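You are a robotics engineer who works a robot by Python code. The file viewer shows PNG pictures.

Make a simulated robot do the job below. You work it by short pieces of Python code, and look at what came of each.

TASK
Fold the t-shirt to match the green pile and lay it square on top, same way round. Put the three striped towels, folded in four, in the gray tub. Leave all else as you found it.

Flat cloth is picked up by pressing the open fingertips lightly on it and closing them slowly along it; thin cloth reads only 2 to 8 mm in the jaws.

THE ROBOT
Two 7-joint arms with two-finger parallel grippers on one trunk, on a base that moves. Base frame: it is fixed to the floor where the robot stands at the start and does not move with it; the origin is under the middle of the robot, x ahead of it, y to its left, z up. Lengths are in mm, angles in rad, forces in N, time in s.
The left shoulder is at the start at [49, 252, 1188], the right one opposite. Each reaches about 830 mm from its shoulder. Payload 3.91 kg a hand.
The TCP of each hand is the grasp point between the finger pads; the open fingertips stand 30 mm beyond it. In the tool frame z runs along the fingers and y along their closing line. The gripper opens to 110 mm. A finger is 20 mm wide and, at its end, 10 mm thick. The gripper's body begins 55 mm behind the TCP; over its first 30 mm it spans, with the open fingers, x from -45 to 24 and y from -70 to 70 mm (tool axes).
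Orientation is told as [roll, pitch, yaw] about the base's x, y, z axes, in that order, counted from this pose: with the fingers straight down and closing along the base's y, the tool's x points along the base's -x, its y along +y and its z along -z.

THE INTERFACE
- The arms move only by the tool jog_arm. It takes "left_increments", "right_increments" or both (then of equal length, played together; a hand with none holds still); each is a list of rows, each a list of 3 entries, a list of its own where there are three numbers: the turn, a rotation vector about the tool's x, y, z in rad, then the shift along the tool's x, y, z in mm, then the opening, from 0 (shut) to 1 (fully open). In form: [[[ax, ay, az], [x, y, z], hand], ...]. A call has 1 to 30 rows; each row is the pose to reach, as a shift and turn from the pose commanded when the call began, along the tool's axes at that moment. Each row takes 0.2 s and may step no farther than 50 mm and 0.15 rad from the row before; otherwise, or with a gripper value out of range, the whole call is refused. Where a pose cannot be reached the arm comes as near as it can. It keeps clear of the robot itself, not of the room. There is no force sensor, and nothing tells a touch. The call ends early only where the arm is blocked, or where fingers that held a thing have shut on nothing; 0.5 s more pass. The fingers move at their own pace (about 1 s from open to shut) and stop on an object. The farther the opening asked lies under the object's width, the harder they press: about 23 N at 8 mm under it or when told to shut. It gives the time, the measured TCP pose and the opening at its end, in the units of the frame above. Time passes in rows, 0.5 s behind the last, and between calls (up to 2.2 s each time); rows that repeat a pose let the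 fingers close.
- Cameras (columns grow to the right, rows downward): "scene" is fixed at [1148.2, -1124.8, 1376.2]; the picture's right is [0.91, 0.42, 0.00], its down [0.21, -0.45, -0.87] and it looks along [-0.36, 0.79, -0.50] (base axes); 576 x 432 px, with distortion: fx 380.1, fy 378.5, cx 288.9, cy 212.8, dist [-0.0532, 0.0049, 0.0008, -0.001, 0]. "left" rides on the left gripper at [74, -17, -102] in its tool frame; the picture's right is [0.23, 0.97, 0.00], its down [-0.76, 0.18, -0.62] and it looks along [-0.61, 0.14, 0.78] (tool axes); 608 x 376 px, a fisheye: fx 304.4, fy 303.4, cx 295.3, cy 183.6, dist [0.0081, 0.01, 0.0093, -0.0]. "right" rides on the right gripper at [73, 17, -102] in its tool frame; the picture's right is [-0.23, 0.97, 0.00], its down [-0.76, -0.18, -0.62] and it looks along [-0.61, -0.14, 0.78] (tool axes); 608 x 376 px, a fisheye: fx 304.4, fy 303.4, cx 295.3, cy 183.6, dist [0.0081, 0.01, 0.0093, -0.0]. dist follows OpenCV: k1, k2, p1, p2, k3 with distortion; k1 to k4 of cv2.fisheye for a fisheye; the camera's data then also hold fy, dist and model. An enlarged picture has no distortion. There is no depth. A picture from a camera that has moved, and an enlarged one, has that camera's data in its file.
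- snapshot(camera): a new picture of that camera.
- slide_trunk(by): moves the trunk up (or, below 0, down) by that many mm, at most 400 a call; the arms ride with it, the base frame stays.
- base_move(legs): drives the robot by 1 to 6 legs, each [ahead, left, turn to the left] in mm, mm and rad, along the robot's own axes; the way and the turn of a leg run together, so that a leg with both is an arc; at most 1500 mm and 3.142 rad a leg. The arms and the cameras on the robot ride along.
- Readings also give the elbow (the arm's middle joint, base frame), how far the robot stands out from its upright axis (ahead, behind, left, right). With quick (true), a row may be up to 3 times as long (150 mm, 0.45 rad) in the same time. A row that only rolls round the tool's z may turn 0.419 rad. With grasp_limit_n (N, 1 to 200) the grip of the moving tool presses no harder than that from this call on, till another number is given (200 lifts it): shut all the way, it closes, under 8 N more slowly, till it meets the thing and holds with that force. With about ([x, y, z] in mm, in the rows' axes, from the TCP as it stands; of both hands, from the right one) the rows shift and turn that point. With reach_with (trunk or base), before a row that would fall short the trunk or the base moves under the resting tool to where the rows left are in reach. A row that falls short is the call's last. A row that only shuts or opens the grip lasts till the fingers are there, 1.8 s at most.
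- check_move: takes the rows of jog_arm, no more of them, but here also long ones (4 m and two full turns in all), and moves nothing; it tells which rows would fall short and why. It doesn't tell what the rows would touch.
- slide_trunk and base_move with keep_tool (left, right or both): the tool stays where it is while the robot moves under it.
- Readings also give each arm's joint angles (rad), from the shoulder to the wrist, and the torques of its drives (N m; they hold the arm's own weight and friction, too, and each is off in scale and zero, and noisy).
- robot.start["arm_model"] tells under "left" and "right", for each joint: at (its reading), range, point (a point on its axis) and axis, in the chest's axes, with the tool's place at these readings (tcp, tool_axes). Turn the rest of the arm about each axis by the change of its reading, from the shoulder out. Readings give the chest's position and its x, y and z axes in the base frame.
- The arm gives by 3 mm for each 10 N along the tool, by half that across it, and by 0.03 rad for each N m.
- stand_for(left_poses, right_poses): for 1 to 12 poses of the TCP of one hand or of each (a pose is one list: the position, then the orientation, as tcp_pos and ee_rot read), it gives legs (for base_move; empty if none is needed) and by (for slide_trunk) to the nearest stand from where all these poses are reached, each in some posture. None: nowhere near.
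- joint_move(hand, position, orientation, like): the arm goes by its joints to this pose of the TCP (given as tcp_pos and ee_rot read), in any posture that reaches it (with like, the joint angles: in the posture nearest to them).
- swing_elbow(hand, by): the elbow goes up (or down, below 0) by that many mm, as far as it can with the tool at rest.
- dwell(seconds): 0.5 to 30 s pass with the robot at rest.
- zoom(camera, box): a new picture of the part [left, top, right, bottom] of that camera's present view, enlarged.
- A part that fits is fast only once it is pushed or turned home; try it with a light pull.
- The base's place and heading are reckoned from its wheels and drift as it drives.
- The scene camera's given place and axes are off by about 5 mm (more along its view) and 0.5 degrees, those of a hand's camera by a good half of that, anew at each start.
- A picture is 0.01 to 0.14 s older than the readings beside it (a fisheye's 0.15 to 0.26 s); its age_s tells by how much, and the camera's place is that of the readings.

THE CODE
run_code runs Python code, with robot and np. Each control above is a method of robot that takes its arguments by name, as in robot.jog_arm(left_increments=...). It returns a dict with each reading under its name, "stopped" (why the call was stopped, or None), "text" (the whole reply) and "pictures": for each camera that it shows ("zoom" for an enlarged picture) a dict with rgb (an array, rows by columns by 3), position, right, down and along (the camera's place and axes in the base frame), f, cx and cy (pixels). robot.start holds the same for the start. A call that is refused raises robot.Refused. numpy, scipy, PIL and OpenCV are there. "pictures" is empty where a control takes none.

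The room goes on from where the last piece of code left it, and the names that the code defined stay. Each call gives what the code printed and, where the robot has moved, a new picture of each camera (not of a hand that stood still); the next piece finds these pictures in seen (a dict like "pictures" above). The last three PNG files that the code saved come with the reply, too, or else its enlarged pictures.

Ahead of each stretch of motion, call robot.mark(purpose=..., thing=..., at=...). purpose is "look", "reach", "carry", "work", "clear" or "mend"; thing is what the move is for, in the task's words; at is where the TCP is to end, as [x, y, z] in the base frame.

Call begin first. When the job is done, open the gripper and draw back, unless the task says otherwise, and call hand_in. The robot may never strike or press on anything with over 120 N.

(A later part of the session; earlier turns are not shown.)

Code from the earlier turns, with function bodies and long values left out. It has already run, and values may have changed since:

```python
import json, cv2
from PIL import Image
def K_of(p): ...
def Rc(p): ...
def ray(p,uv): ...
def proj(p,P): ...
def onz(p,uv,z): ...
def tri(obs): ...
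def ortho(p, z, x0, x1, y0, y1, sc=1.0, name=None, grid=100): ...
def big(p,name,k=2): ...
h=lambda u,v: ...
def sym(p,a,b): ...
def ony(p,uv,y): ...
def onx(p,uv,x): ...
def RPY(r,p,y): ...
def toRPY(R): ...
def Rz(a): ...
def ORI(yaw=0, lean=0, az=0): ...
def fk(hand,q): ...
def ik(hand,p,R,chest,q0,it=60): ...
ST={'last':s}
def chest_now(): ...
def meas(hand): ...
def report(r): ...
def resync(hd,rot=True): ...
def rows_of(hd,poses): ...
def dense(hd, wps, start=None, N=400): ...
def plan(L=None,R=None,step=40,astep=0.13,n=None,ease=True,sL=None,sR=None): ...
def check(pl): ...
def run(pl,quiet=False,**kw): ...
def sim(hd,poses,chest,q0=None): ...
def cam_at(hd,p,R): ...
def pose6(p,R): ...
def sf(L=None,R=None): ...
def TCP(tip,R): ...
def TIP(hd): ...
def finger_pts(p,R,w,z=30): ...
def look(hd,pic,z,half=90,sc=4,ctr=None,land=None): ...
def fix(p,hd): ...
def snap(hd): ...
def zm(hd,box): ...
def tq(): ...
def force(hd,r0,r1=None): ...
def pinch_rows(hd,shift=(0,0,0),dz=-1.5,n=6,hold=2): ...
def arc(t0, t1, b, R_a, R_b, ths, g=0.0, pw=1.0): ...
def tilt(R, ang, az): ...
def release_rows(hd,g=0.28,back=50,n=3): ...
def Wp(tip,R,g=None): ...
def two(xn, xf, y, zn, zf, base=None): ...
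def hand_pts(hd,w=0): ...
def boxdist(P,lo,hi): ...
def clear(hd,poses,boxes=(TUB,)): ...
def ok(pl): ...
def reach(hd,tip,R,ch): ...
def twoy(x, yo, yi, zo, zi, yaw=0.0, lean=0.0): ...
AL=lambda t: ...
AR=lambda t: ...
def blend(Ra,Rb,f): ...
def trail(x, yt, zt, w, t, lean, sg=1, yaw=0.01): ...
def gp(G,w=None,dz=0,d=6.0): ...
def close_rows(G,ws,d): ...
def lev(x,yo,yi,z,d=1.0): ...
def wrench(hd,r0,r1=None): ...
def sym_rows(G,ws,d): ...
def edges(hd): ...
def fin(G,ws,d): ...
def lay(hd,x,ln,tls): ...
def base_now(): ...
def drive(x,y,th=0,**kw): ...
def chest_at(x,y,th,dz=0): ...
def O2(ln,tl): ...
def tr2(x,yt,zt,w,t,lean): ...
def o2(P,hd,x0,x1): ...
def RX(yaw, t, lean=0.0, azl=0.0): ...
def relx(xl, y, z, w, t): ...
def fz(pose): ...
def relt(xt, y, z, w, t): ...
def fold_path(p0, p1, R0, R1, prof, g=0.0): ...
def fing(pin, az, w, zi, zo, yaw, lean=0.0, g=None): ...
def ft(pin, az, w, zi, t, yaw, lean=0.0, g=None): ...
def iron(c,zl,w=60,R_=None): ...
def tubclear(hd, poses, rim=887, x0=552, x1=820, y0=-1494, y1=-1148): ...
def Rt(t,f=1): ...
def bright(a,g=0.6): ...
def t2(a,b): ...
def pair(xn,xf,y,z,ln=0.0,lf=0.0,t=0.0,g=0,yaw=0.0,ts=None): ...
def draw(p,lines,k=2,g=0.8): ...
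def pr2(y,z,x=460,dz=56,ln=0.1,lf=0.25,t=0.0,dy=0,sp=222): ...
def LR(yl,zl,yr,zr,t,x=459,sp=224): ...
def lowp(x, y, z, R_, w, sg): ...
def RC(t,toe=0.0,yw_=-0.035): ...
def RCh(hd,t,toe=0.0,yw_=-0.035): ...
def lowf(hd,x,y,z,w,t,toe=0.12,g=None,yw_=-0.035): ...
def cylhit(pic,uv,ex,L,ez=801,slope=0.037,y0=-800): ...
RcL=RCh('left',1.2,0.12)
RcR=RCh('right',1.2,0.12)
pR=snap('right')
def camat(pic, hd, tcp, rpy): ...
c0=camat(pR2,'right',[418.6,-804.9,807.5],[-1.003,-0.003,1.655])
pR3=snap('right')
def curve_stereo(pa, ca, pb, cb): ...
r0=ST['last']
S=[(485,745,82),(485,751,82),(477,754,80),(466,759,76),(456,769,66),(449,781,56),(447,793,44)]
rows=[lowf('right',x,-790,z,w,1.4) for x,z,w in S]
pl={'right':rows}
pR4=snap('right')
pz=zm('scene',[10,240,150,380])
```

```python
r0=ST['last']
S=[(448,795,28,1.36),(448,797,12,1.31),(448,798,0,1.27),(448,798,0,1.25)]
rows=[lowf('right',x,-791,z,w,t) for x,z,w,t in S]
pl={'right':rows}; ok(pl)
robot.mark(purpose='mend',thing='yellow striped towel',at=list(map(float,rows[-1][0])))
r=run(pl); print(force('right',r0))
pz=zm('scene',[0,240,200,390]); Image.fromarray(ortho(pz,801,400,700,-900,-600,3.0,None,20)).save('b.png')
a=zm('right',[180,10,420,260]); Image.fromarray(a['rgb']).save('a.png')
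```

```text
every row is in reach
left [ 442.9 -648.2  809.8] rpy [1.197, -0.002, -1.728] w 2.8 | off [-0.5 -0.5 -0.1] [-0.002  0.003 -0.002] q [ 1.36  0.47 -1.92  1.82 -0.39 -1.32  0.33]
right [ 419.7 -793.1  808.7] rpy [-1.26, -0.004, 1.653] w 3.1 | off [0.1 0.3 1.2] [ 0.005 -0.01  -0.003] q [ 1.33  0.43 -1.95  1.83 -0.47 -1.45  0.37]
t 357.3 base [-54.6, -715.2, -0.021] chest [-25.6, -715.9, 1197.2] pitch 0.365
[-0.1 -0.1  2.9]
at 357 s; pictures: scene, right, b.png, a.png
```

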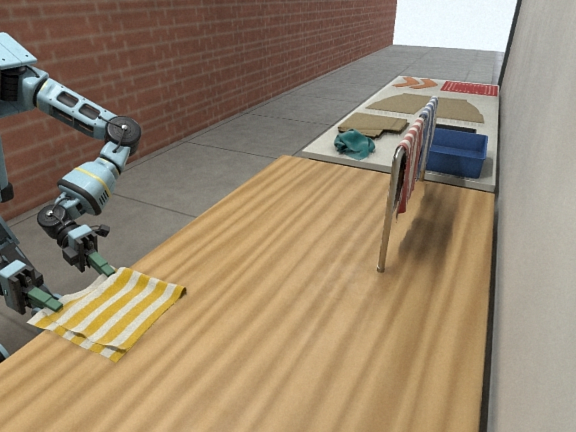

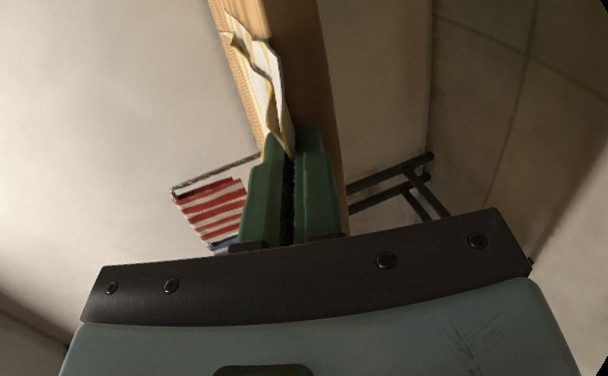

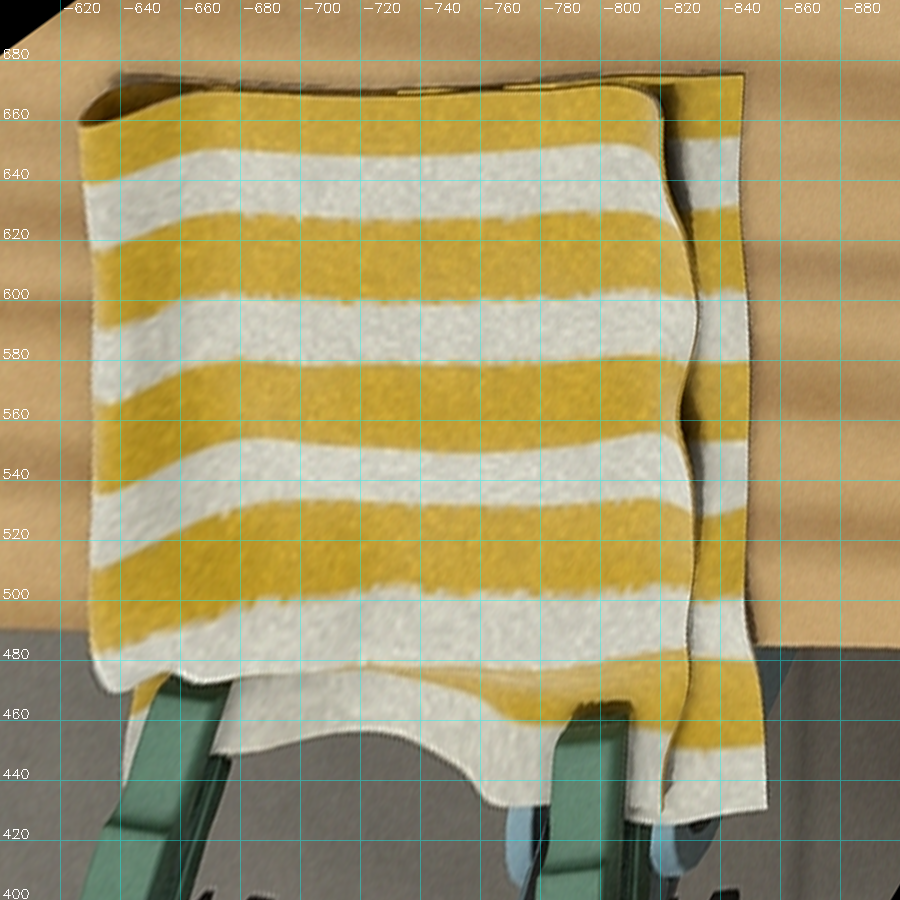

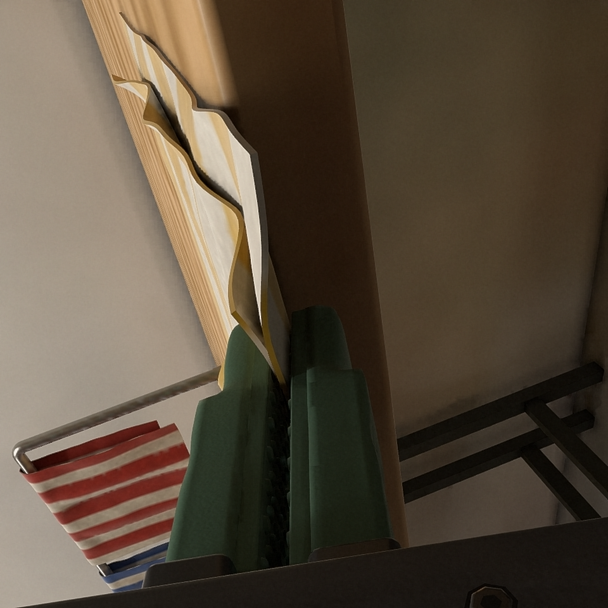

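```python
def RH(hd,t,t0,toe=0.12,yw_=-0.035):
    return Rz(yw_)@tilt(RCh(hd,t0,toe,0.0),t-t0,0)
T0={'left':1.2,'right':1.25}
print(np.round(RH('left',1.2,1.2)-RcL,4).max(), toRPY(RH('left',0,1.2)),toRPY(RH('right',0,1.25)))
path=[(458,845,0.98,0.3),(466,925,0.55,0.7),(452,1030,0.2,1.0),(420,1125,0.03,1.0)]
R_=[Wp([x,-791,z],RH('right',t,1.25),0) for x,z,t,f in path]
L_=[Wp([x+23-6*f,-652,z+1+10*f],RH('left',t,1.2),0) for x,z,t,f in path]
pl=plan(L=L_,R=R_,step=32); ok(pl); print(len(pl['left']))
robot.mark(purpose='carry',thing='yellow striped towel',at=list(map(float,pl['right'][-1][0])))
r=run(pl)
pz=zm('scene',[0,80,240,300]); Image.fromarray(pz['rgb']).resize((1152,864),Image.BICUBIC).save('b.png')
```

```text
0.0 [ 0.00244401 -0.11180927 -1.64946141] [-0.00216594 -0.11385084  1.57379938]
every row is in reach
13
left [ 436.4 -648.2 1165.5] rpy [0.032, -0.112, -1.653] w 2.8 | off [ 0.1  0.4 -0.3] [-0.001  0.001 -0.   ] q [ 2.12  0.42 -1.34  1.59  1.77 -1.76 -0.41]
right [ 418.8 -794.4 1154.5] rpy [-0.035, -0.115, 1.579] w 2.8 | off [-0.3 -0.  -0.3] [ 0.002 -0.003  0.001] q [ 2.04  0.42 -1.26  1.67  1.71 -1.8  -0.3 ]
t 360.4 base [-54.7, -715.2, -0.021] chest [-25.6, -716.0, 1198.0] pitch 0.363
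at 360 s; pictures: scene, right, left, b.png
```

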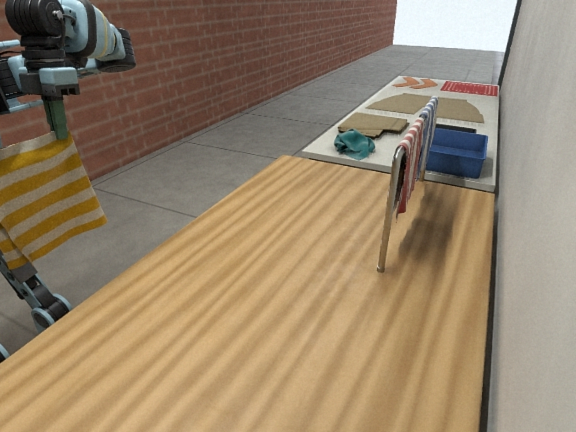

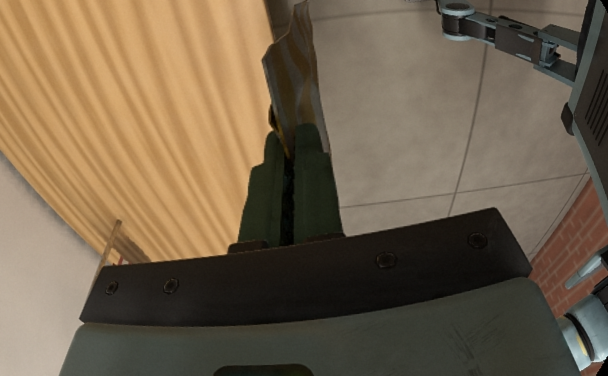

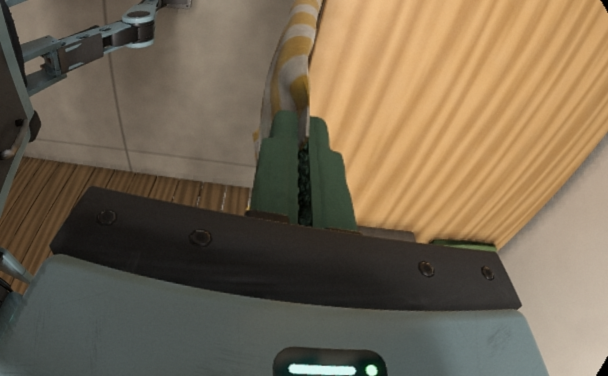

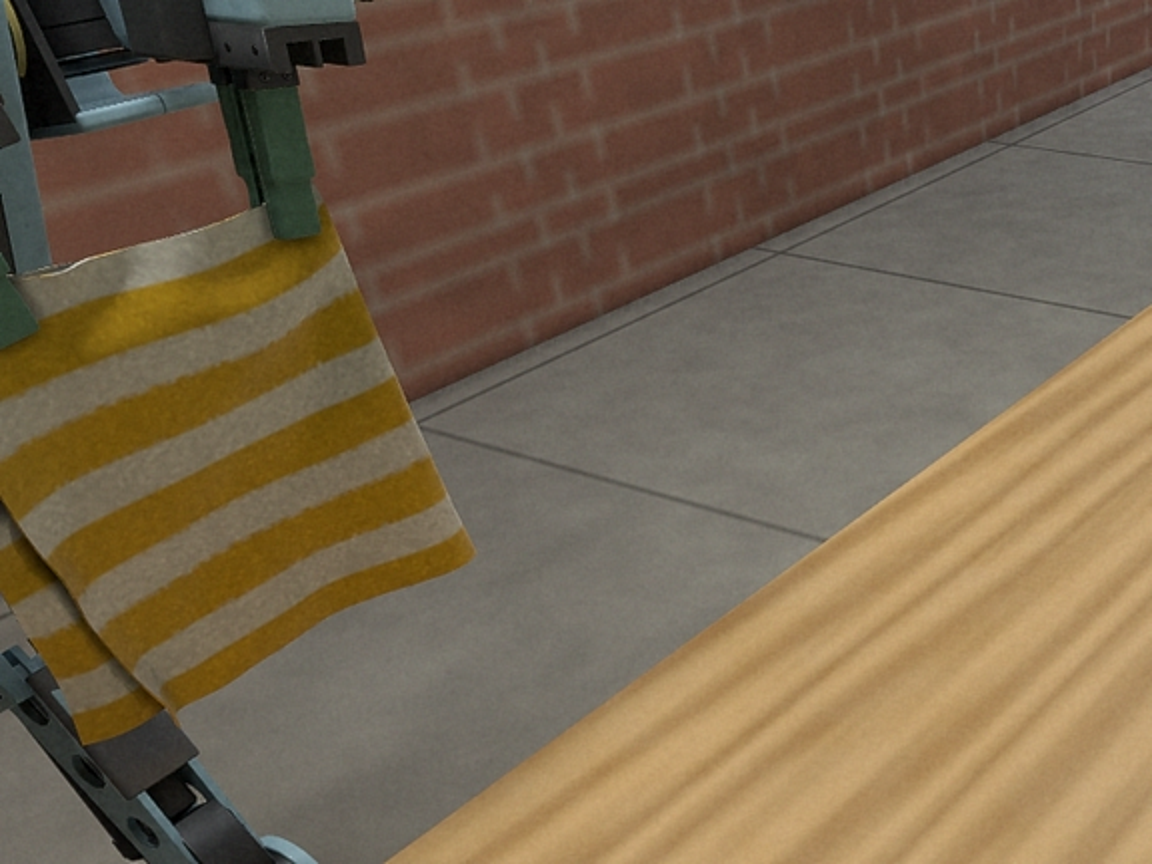

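```python
pS=snap('scene')
for uv in[(472/4.8,80+555/3.927)]: pass
print([onx(pz,np.array(u,float)/2,440).round() for u in[(472,560),(175,712),(85,742),(295,238)]])
robot.mark(purpose='carry',thing='yellow striped towel',at=[724,-1378,1155])
r=drive(250,-1300,-0.021)
pL=snap('left'); pR=snap('right')
a=ortho(pL,885,500,900,-1560,-1060,1.5,None,50); b=ortho(pR,885,500,900,-1560,-1060,1.5,None,50)
Image.fromarray(np.hstack([a,b])).save('c.png')
```

```text
[array([[ 440., -618.,  915.]]), array([[ 440., -803.,  927.]]), array([[ 440., -844.,  938.]]), array([[ 440., -665., 1134.]])]
left [  747.4 -1210.5  1165.3] rpy [0.03, -0.115, -1.656] w 2.8 | off [0. 0. 0.] [-0.004  0.003  0.001] q [ 2.12  0.42 -1.34  1.59  1.77 -1.76 -0.41]
right [  728.9 -1357.3  1154.7] rpy [-0.03, -0.112, 1.574] w 2.8 | off [0. 0. 0.] [-0.001  0.002  0.001] q [ 2.05  0.41 -1.26  1.66  1.72 -1.8  -0.31]
t 368.2 base [254.6, -1274.1, -0.023] chest [284.3, -1276.6, 1198.1] pitch 0.363
base [ 2.539080e+02 -1.275904e+03 -2.300000e-02]
at 368 s; pictures: scene, right, left, c.png
```

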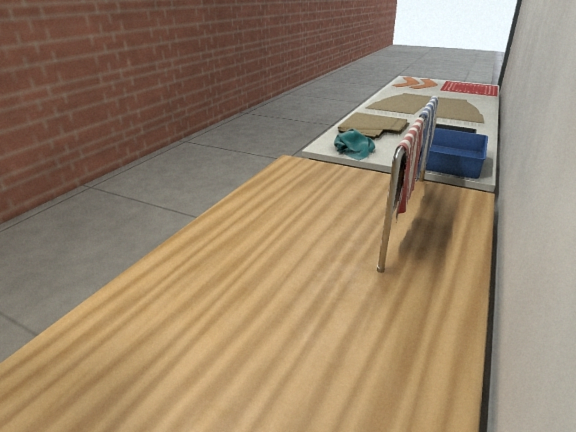

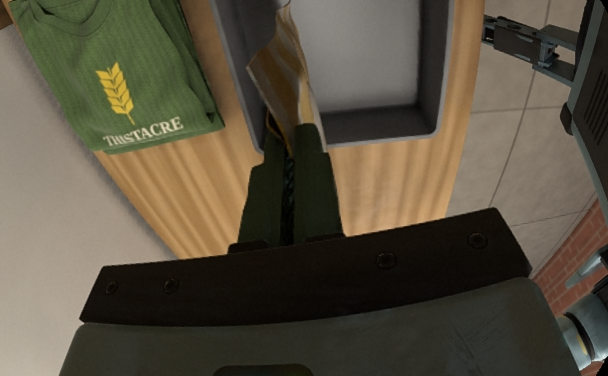

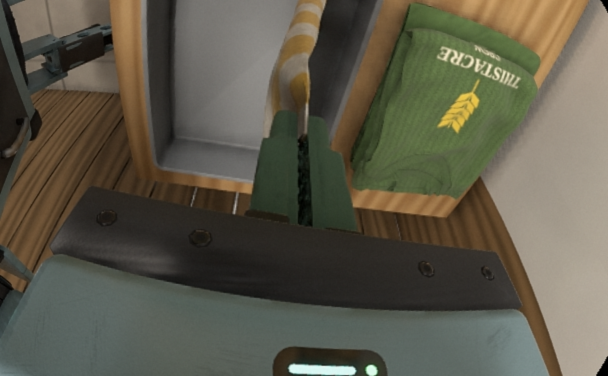

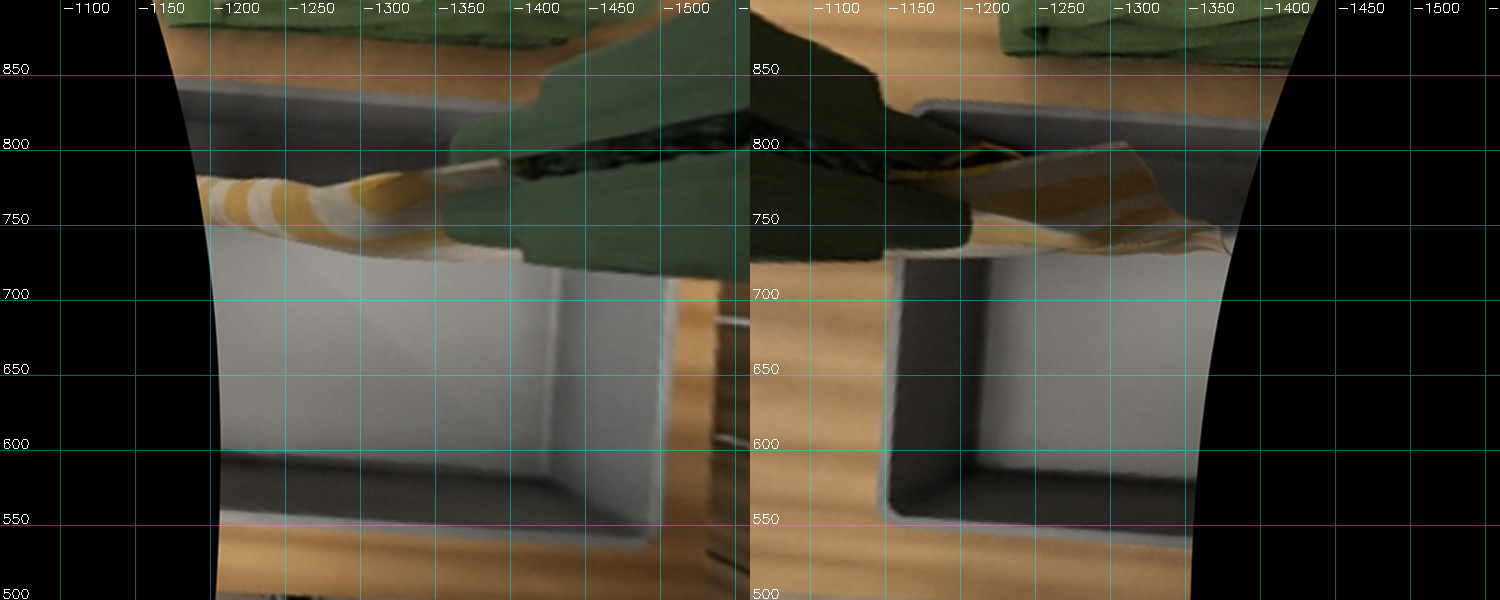

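```python
TUB={'right':np.array([680,-1337,802.]),'left':np.array([691,-1333,804.5]),'th':-0.065}
def tp(hd,u,v,h): return TUB[hd]+Rz(TUB['th'])@np.array([u,v,h])
def tclear(hd,poses):
    o=[]
    for p,R_,*_ in poses:
        P=(p+hand_pts(hd)@R_.T-TUB[hd])@Rz(TUB['th']); dd=np.minimum(135-abs(P[:,0]),174-abs(P[:,1]))
        o.append(np.hypot(np.maximum(dd,0),np.maximum(P[:,2]-84,0)).min())
    return np.round(o)
def tuv(hd,P): return ((np.array(P,float)-TUB[hd])@Rz(TUB['th'])).round(1)
def tortho(hd,pic,h,sc=2.0,u0=-150,u1=150,v0=-190,v1=190,grid=20):
    U,V=np.meshgrid(np.arange(u1,u0,-1/sc),np.arange(v1,v0,-1/sc),indexing='ij')
    P=TUB[hd]+np.c_[U.ravel(),V.ravel(),np.full(U.size,h)]@Rz(TUB['th']).T
    uv=np.nan_to_num(proj(pic,P).reshape(U.shape+(2,)),nan=-10).astype(np.float32)
    im=cv2.remap(pic['rgb'],uv[...,0],uv[...,1],cv2.INTER_CUBIC); ov=im.copy()
    for u in range(int(np.ceil(u0/grid))*grid,u1,grid):
        r_=int((u1-u)*sc); cv2.line(ov,(0,r_),(im.shape[1],r_),(0,255,255),1)
    for v in range(int(np.ceil(v0/grid))*grid,v1,grid):
        c_=int((v1-v)*sc); cv2.line(ov,(c_,0),(c_,im.shape[0]),(0,255,255),1)
    im=cv2.addWeighted(ov,0.25,im,0.75,0)
    for u in range(int(np.ceil(u0/grid))*grid,u1,grid): cv2.putText(im,str(u),(2,int((u1-u)*sc)-2),0,0.4,(255,255,255),1)
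    for v in range(int(np.ceil(v0/grid/2))*grid*2,v1,grid*2): cv2.putText(im,str(v),(int((v1-v)*sc)+2,12),0,0.4,(255,255,255),1)
    return im
Image.fromarray(np.hstack([tortho('left',pL,83),tortho('right',pR,83)])).save('c.png')
print(tuv('left',TIP('left')),tuv('right',TIP('right')))
u0=-15
def ulay(P,u0,vR=-60,sp=136,dl=9,base=0):
    R_=[Wp(tp('right',u0+l,vR,h+base),RH('right',t,T0['right'],yw_=-0.06),0) for l,h,t,f in P]
    L_=[Wp(tp('left',u0+l-dl*f,vR+sp,h+base+dl*(1-f)),RH('left',t,T0['left'],yw_=-0.06),0) for l,h,t,f in P]
    return L_,R_
P1=[(5,275,0,0),(-8,232,0,0),(3,213,-0.05,0),(28,203,-0.1,0),(55,187,-0.12,0),(80,160,-0.08,0),(104,125,0.05,0),(110,95,0.25,0.1),(95,68,0.45,0.35)]
P2=[(68,42,0.62,0.7),(46,22,0.7,0.9),(36,13,0.72,1)]
L_,R_=ulay(P1+P2,u0); print(tclear('left',L_),tclear('right',R_)); pl=plan(L=L_,R=R_,step=20); ok(pl); print(len(pl['left']))
```

```text
[ 49.2 122.4 331. ] [ 50.8 -13.7 322.9]
[287. 242. 227. 207. 185. 161. 134. 102.  71.  35.   5.   0.] [278. 234. 219. 198. 176. 152. 125. 102.  72.  32.   8.   7.]
every row is in reach
25
at 368 s; pictures: scene, c.png
```

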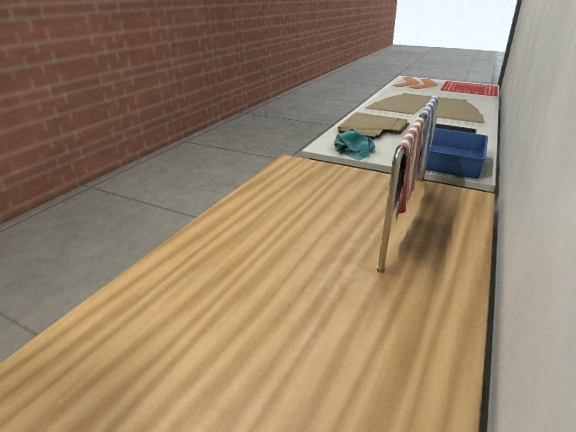

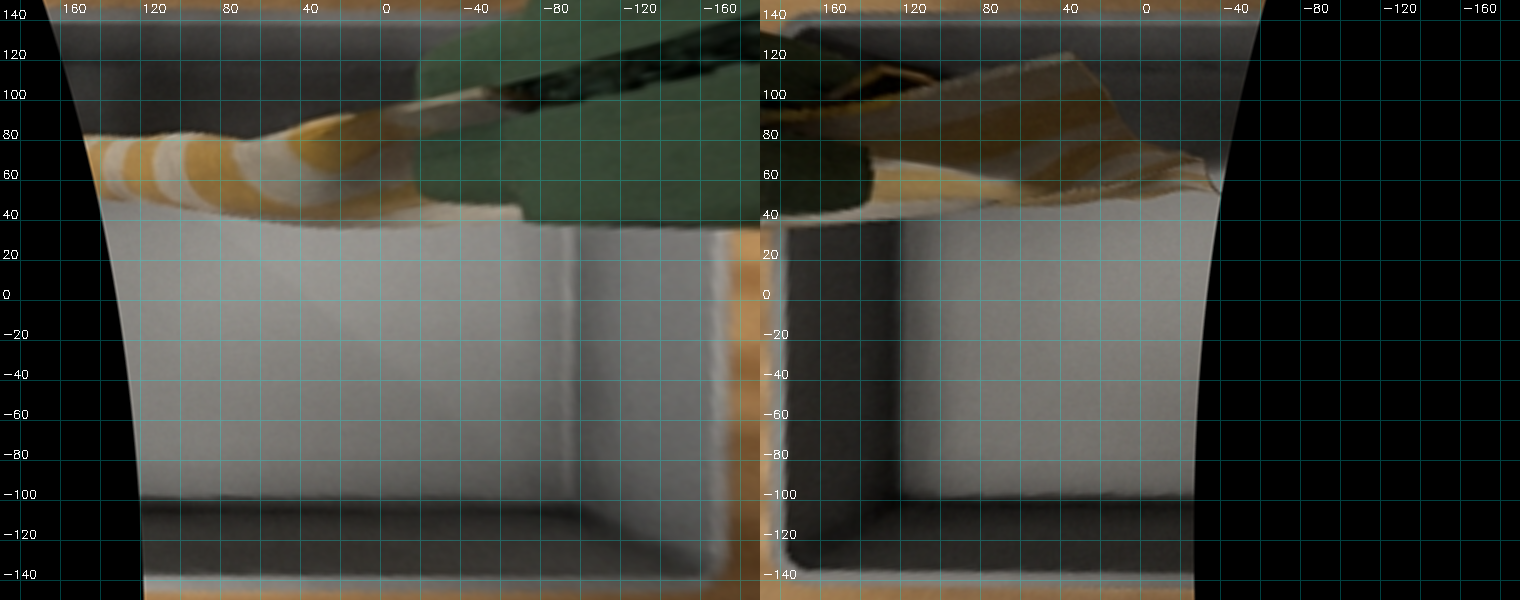

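```python
for hd in('left','right'): TUB[hd][1]+=6
u0=-10
P1=[(5,275,0,0),(-8,232,0,0),(3,213,-0.05,0),(28,203,-0.1,0),(55,187,-0.12,0),(80,160,-0.08,0),(103,125,0.05,0),(107,95,0.25,0.1),(93,68,0.45,0.35)]
P2=[(68,42,0.55,0.7),(46,22,0.56,0.9),(36,13,0.56,1)]
L_,R_=ulay(P1+P2,u0); print(tclear('left',L_),tclear('right',R_))
L_,R_=ulay(P1,u0); pl=plan(L=L_,R=R_,step=20); ok(pl); print(len(pl['left']))
robot.mark(purpose='work',thing='yellow striped towel',at=list(map(float,pl['right'][-1][0])))
r=run(pl)
pL=snap('left'); pR=snap('right')
Image.fromarray(np.hstack([tortho('left',pL,3),tortho('right',pR,3)])).save('c.png')
```

```text
[288. 243. 226. 206. 185. 161. 134. 102.  71.  41.  18.   8.] [279. 235. 218. 197. 176. 152. 125. 102.  72.  38.  18.  10.]
every row is in reach
20
left [  761.6 -1253.5   905.3] rpy [0.45, -0.088, -1.717] w 2.8 | off [-1.3 -1.3  0.1] [-0.006  0.004  0.001] q [ 1.75  0.4  -1.7   1.82  0.92 -1.25 -0.12]
right [  744.5 -1398.5   897.1] rpy [-0.452, -0.084, 1.594] w 2.8 | off [-1.3  0.4  0.2] [-0.002  0.002 -0.   ] q [ 1.64  0.63 -1.61  1.98  0.83 -1.3  -0.14]
t 372.9 base [254.6, -1274.1, -0.023] chest [283.6, -1276.2, 1198.7] pitch 0.362
at 373 s; pictures: scene, right, left, c.png
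```

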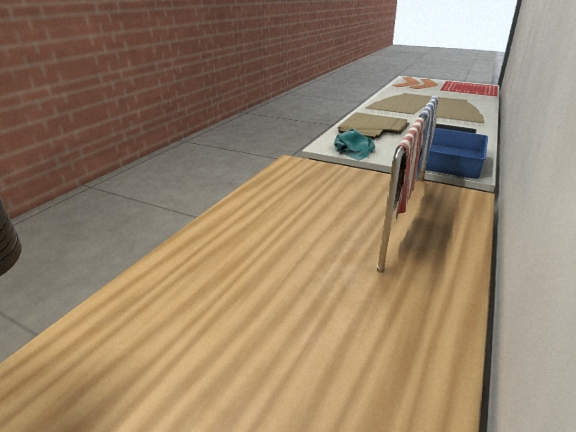

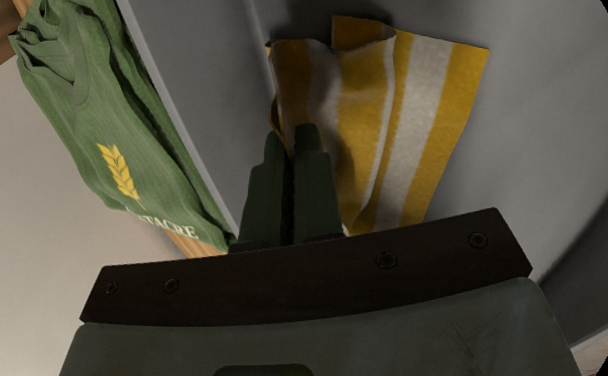

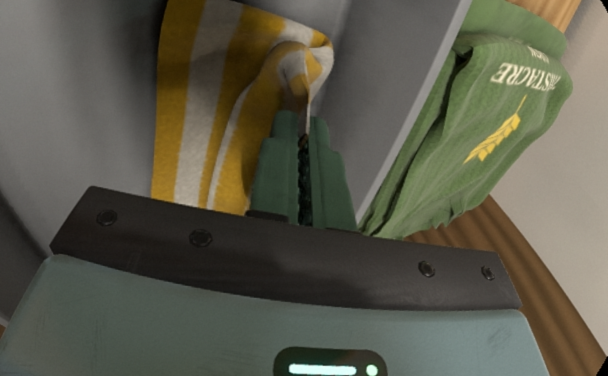

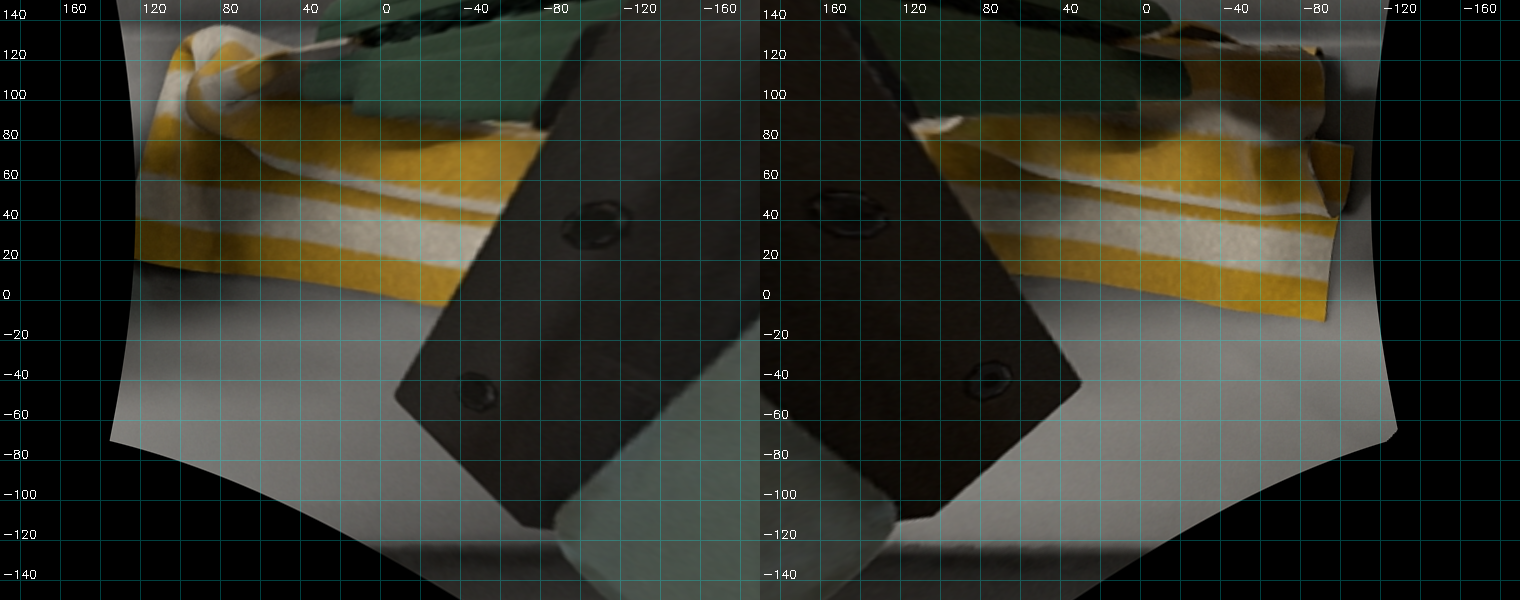

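```python
a=zm('right',[240,0,500,240]); b=zm('left',[140,0,380,220])
Image.fromarray(bright(a['rgb'],0.6)).resize((1000,1000),Image.BICUBIC).save('a.png'); Image.fromarray(bright(b['rgb'],0.6)).resize((1000,1000),Image.BICUBIC).save('b.png')
```

```text
at 373 s; pictures: a.png, b.png
```

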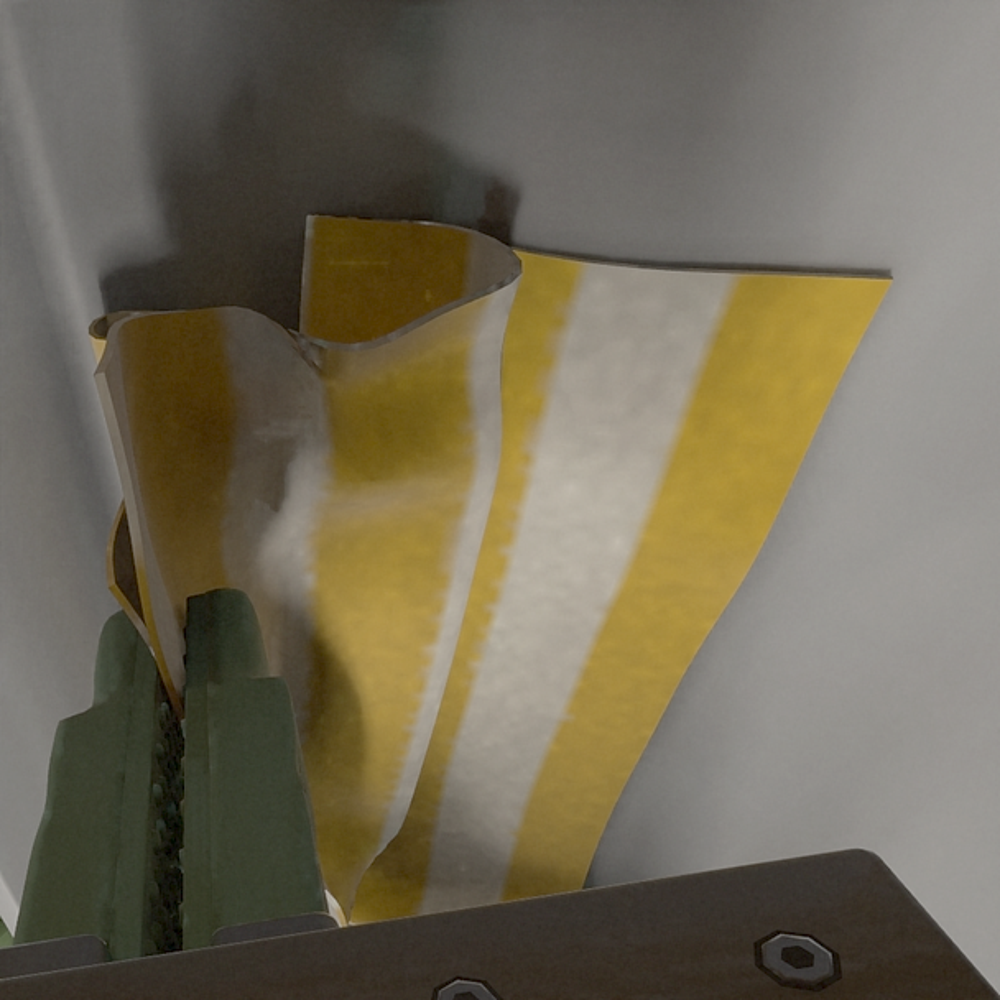

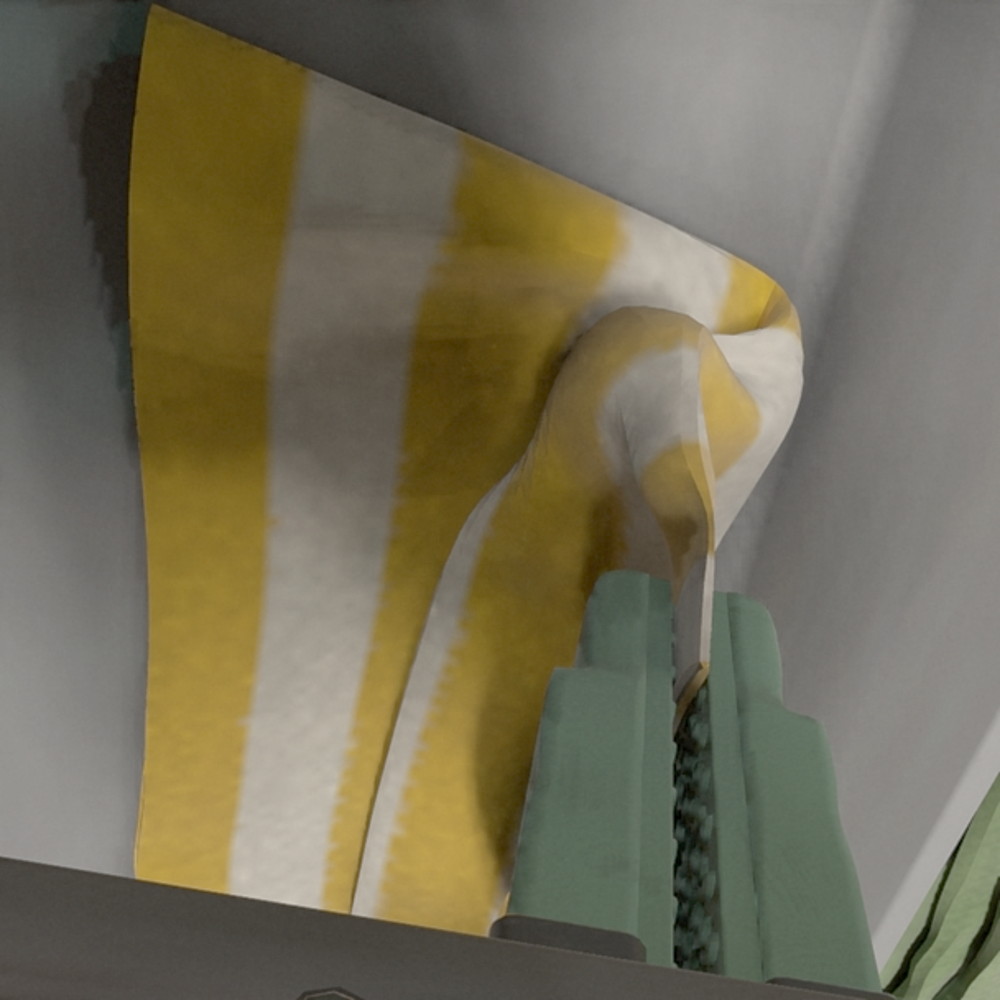

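```python
def ulay(P,u0,vR=-60,sp=136,dl=9,base=0):
    R_=[Wp(tp('right',u0+l,vR,h+base),RH('right',t,T0['right'],yw_=-0.06),0) for l,h,t,f,*e in P]
    L_=[Wp(tp('left',u0+l-dl*f+(e[0] if e else 0),vR+sp,h+base+dl*(1-f)),RH('left',t,T0['left'],yw_=-0.06),0) for l,h,t,f,*e in P]
    return L_,R_
u0=-58
P1=[(142,115,0.2,0,0),(112,172,0,0,0),(55,222,0,0,-6),(5,232,0,0,-14),(0,214,-0.05,0,-16),(28,203,-0.1,0,-15),(57,187,-0.15,0,-10),(86,160,-0.18,0,-5),(114,124,-0.18,0,0),(143,88,-0.15,0,-3),(166,57,-0.1,0,-3)]
L_,R_=ulay(P1,u0,vR=-66); print(tclear('left',L_),tclear('right',R_))
pl=plan(L=L_,R=R_,step=22); ok(pl); print(len(pl['left']))
robot.mark(purpose='mend',thing='yellow striped towel',at=list(map(float,pl['right'][-1][0])))
r=run(pl)
pL=snap('left'); pR=snap('right')
Image.fromarray(np.hstack([tortho('left',pL,3),tortho('right',pR,3)])).save('c.png')
a=zm('right',[240,0,500,240]); b=zm('left',[100,0,360,240])
Image.fromarray(np.hstack([bright(b['rgb'],0.6),bright(a['rgb'],0.6)])).save('a.png')
```

```text
[126. 179. 236. 239. 224. 215. 193. 155. 117.  83.  56.] [121. 170. 229. 230. 215. 208. 181. 146. 108.  74.  47.]
every row is in reach
25
left [  802.5 -1262.2   900.2] rpy [-0.103, -0.118, -1.665] w 2.8 | off [-1.1 -1.4  0. ] [-0.002  0.005 -0.003] q [ 1.73  0.18 -1.56  1.16  1.55 -1.44 -0.69]
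right [  786.  -1407.1   888.7] rpy [0.103, -0.117, 1.538] w 2.8 | off [-0.3  0.4  0. ] [0.    0.005 0.001] q [ 1.66  0.45 -1.49  1.39  1.49 -1.45 -0.64]
t 378.7 base [254.6, -1274.1, -0.023] chest [283.9, -1276.2, 1198.2] pitch 0.363
at 379 s; pictures: scene, right, left, c.png, a.png
```

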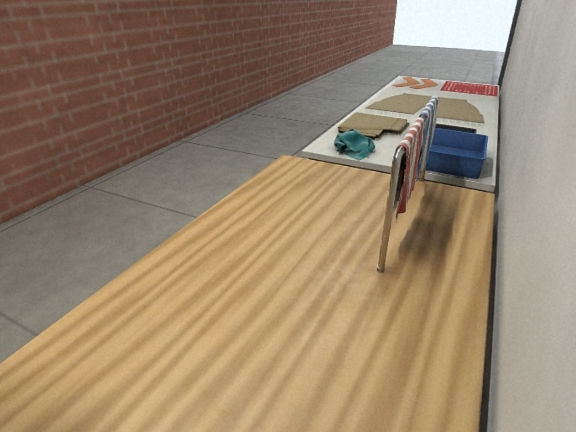

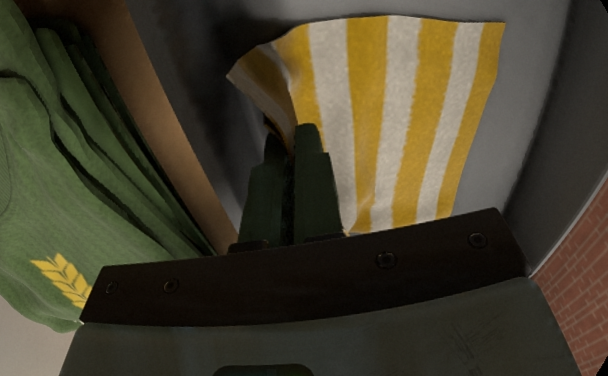

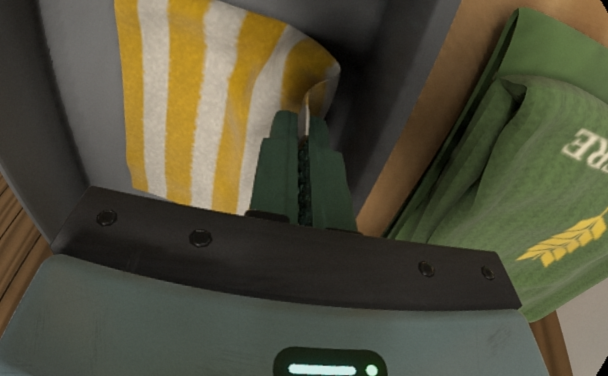

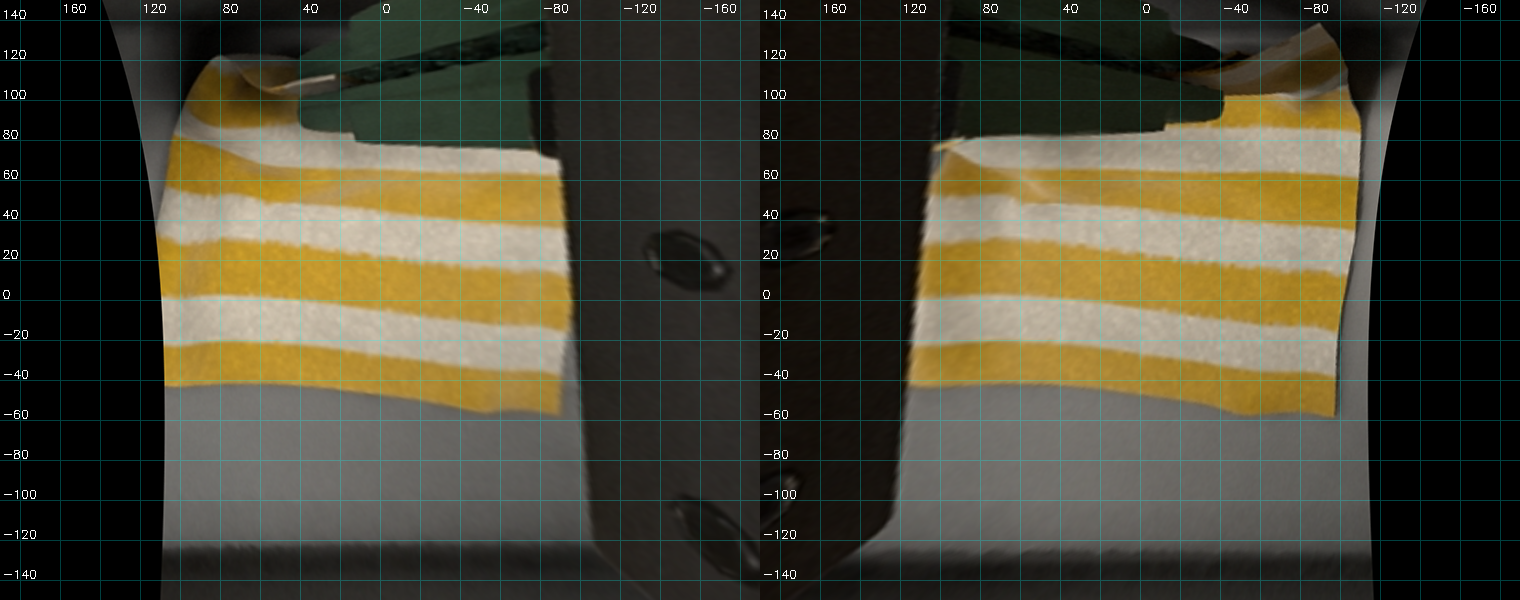

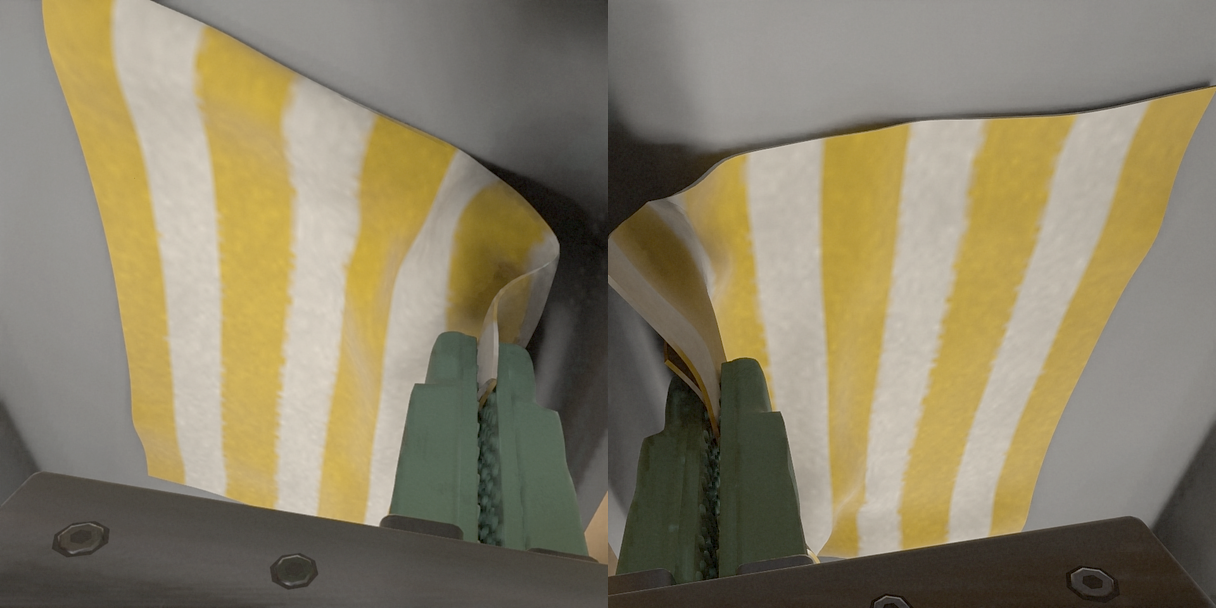

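```python
def two(P,sp=136):
    # P: (uR,uL,vR,hR,hL,t)
    return ([Wp(tp('left',ul,v+sp,hl),RH('left',t,T0['left'],yw_=-0.06),0) for ur,ul,v,hr,hl,t in P],
            [Wp(tp('right',ur,v,hr),RH('right',t,T0['right'],yw_=-0.06),0) for ur,ul,v,hr,hl,t in P])
P2=[(96,98,-64,58,66,0.22),(68,73,-60,54,61,0.5),(38,44,-54,45,50,0.56),(8,14,-49,32,36,0.46),(-11,-6,-45,20,23,0.38),(-19,-15,-44,14,16,0.34)]
L_,R_=two(P2); print(tclear('left',L_),tclear('right',R_))
pl=plan(L=L_,R=R_,step=16); ok(pl); print(len(pl['left']),tclear('left',pl['left']).min(),tclear('right',pl['right']).min())
```

```text
[73. 61. 45. 40. 26. 19.] [65. 54. 42. 34. 20. 14.]
every row is in reach
12 19.0 14.0
at 379 s; pictures: scene
```

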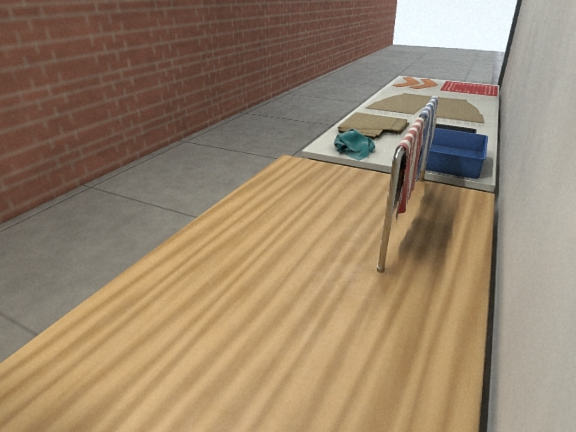

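```python
robot.mark(purpose='work',thing='yellow striped towel',at=list(map(float,pl['right'][-1][0])))
r0=ST['last']; r=run(pl); print(force('left',r0),force('right',r0))
pL=snap('left'); pR=snap('right')
Image.fromarray(bright(np.hstack([tortho('left',pL,5),tortho('right',pR,5)]),0.7)).save('c.png')
a=zm('right',[130,0,430,260]); b=zm('left',[180,0,480,260])
Image.fromarray(np.hstack([bright(b['rgb'],0.6),bright(a['rgb'],0.6)])).save('a.png')
```

```text
left [  671.  -1232.    848.8] rpy [0.34, -0.099, -1.707] w 2.8 | off [-1.4 -1.7  0.2] [-0.008  0.005  0.002] q [ 1.65  0.48 -1.8   2.03  0.83 -1.27  0.05]
right [  647.1 -1376.8   845.7] rpy [-0.342, -0.098, 1.59] w 2.8 | off [-1.  -0.3  1.6] [0.003 0.002 0.005] q [ 1.51  0.61 -1.69  2.15  0.74 -1.38  0.04]
t 381.7 base [254.6, -1274.1, -0.023] chest [283.7, -1276.1, 1198.5] pitch 0.362
[-0.   1.9  4.5] [ 0.7 -1.8  8.3]
at 382 s; pictures: scene, right, left, c.png, a.png
```

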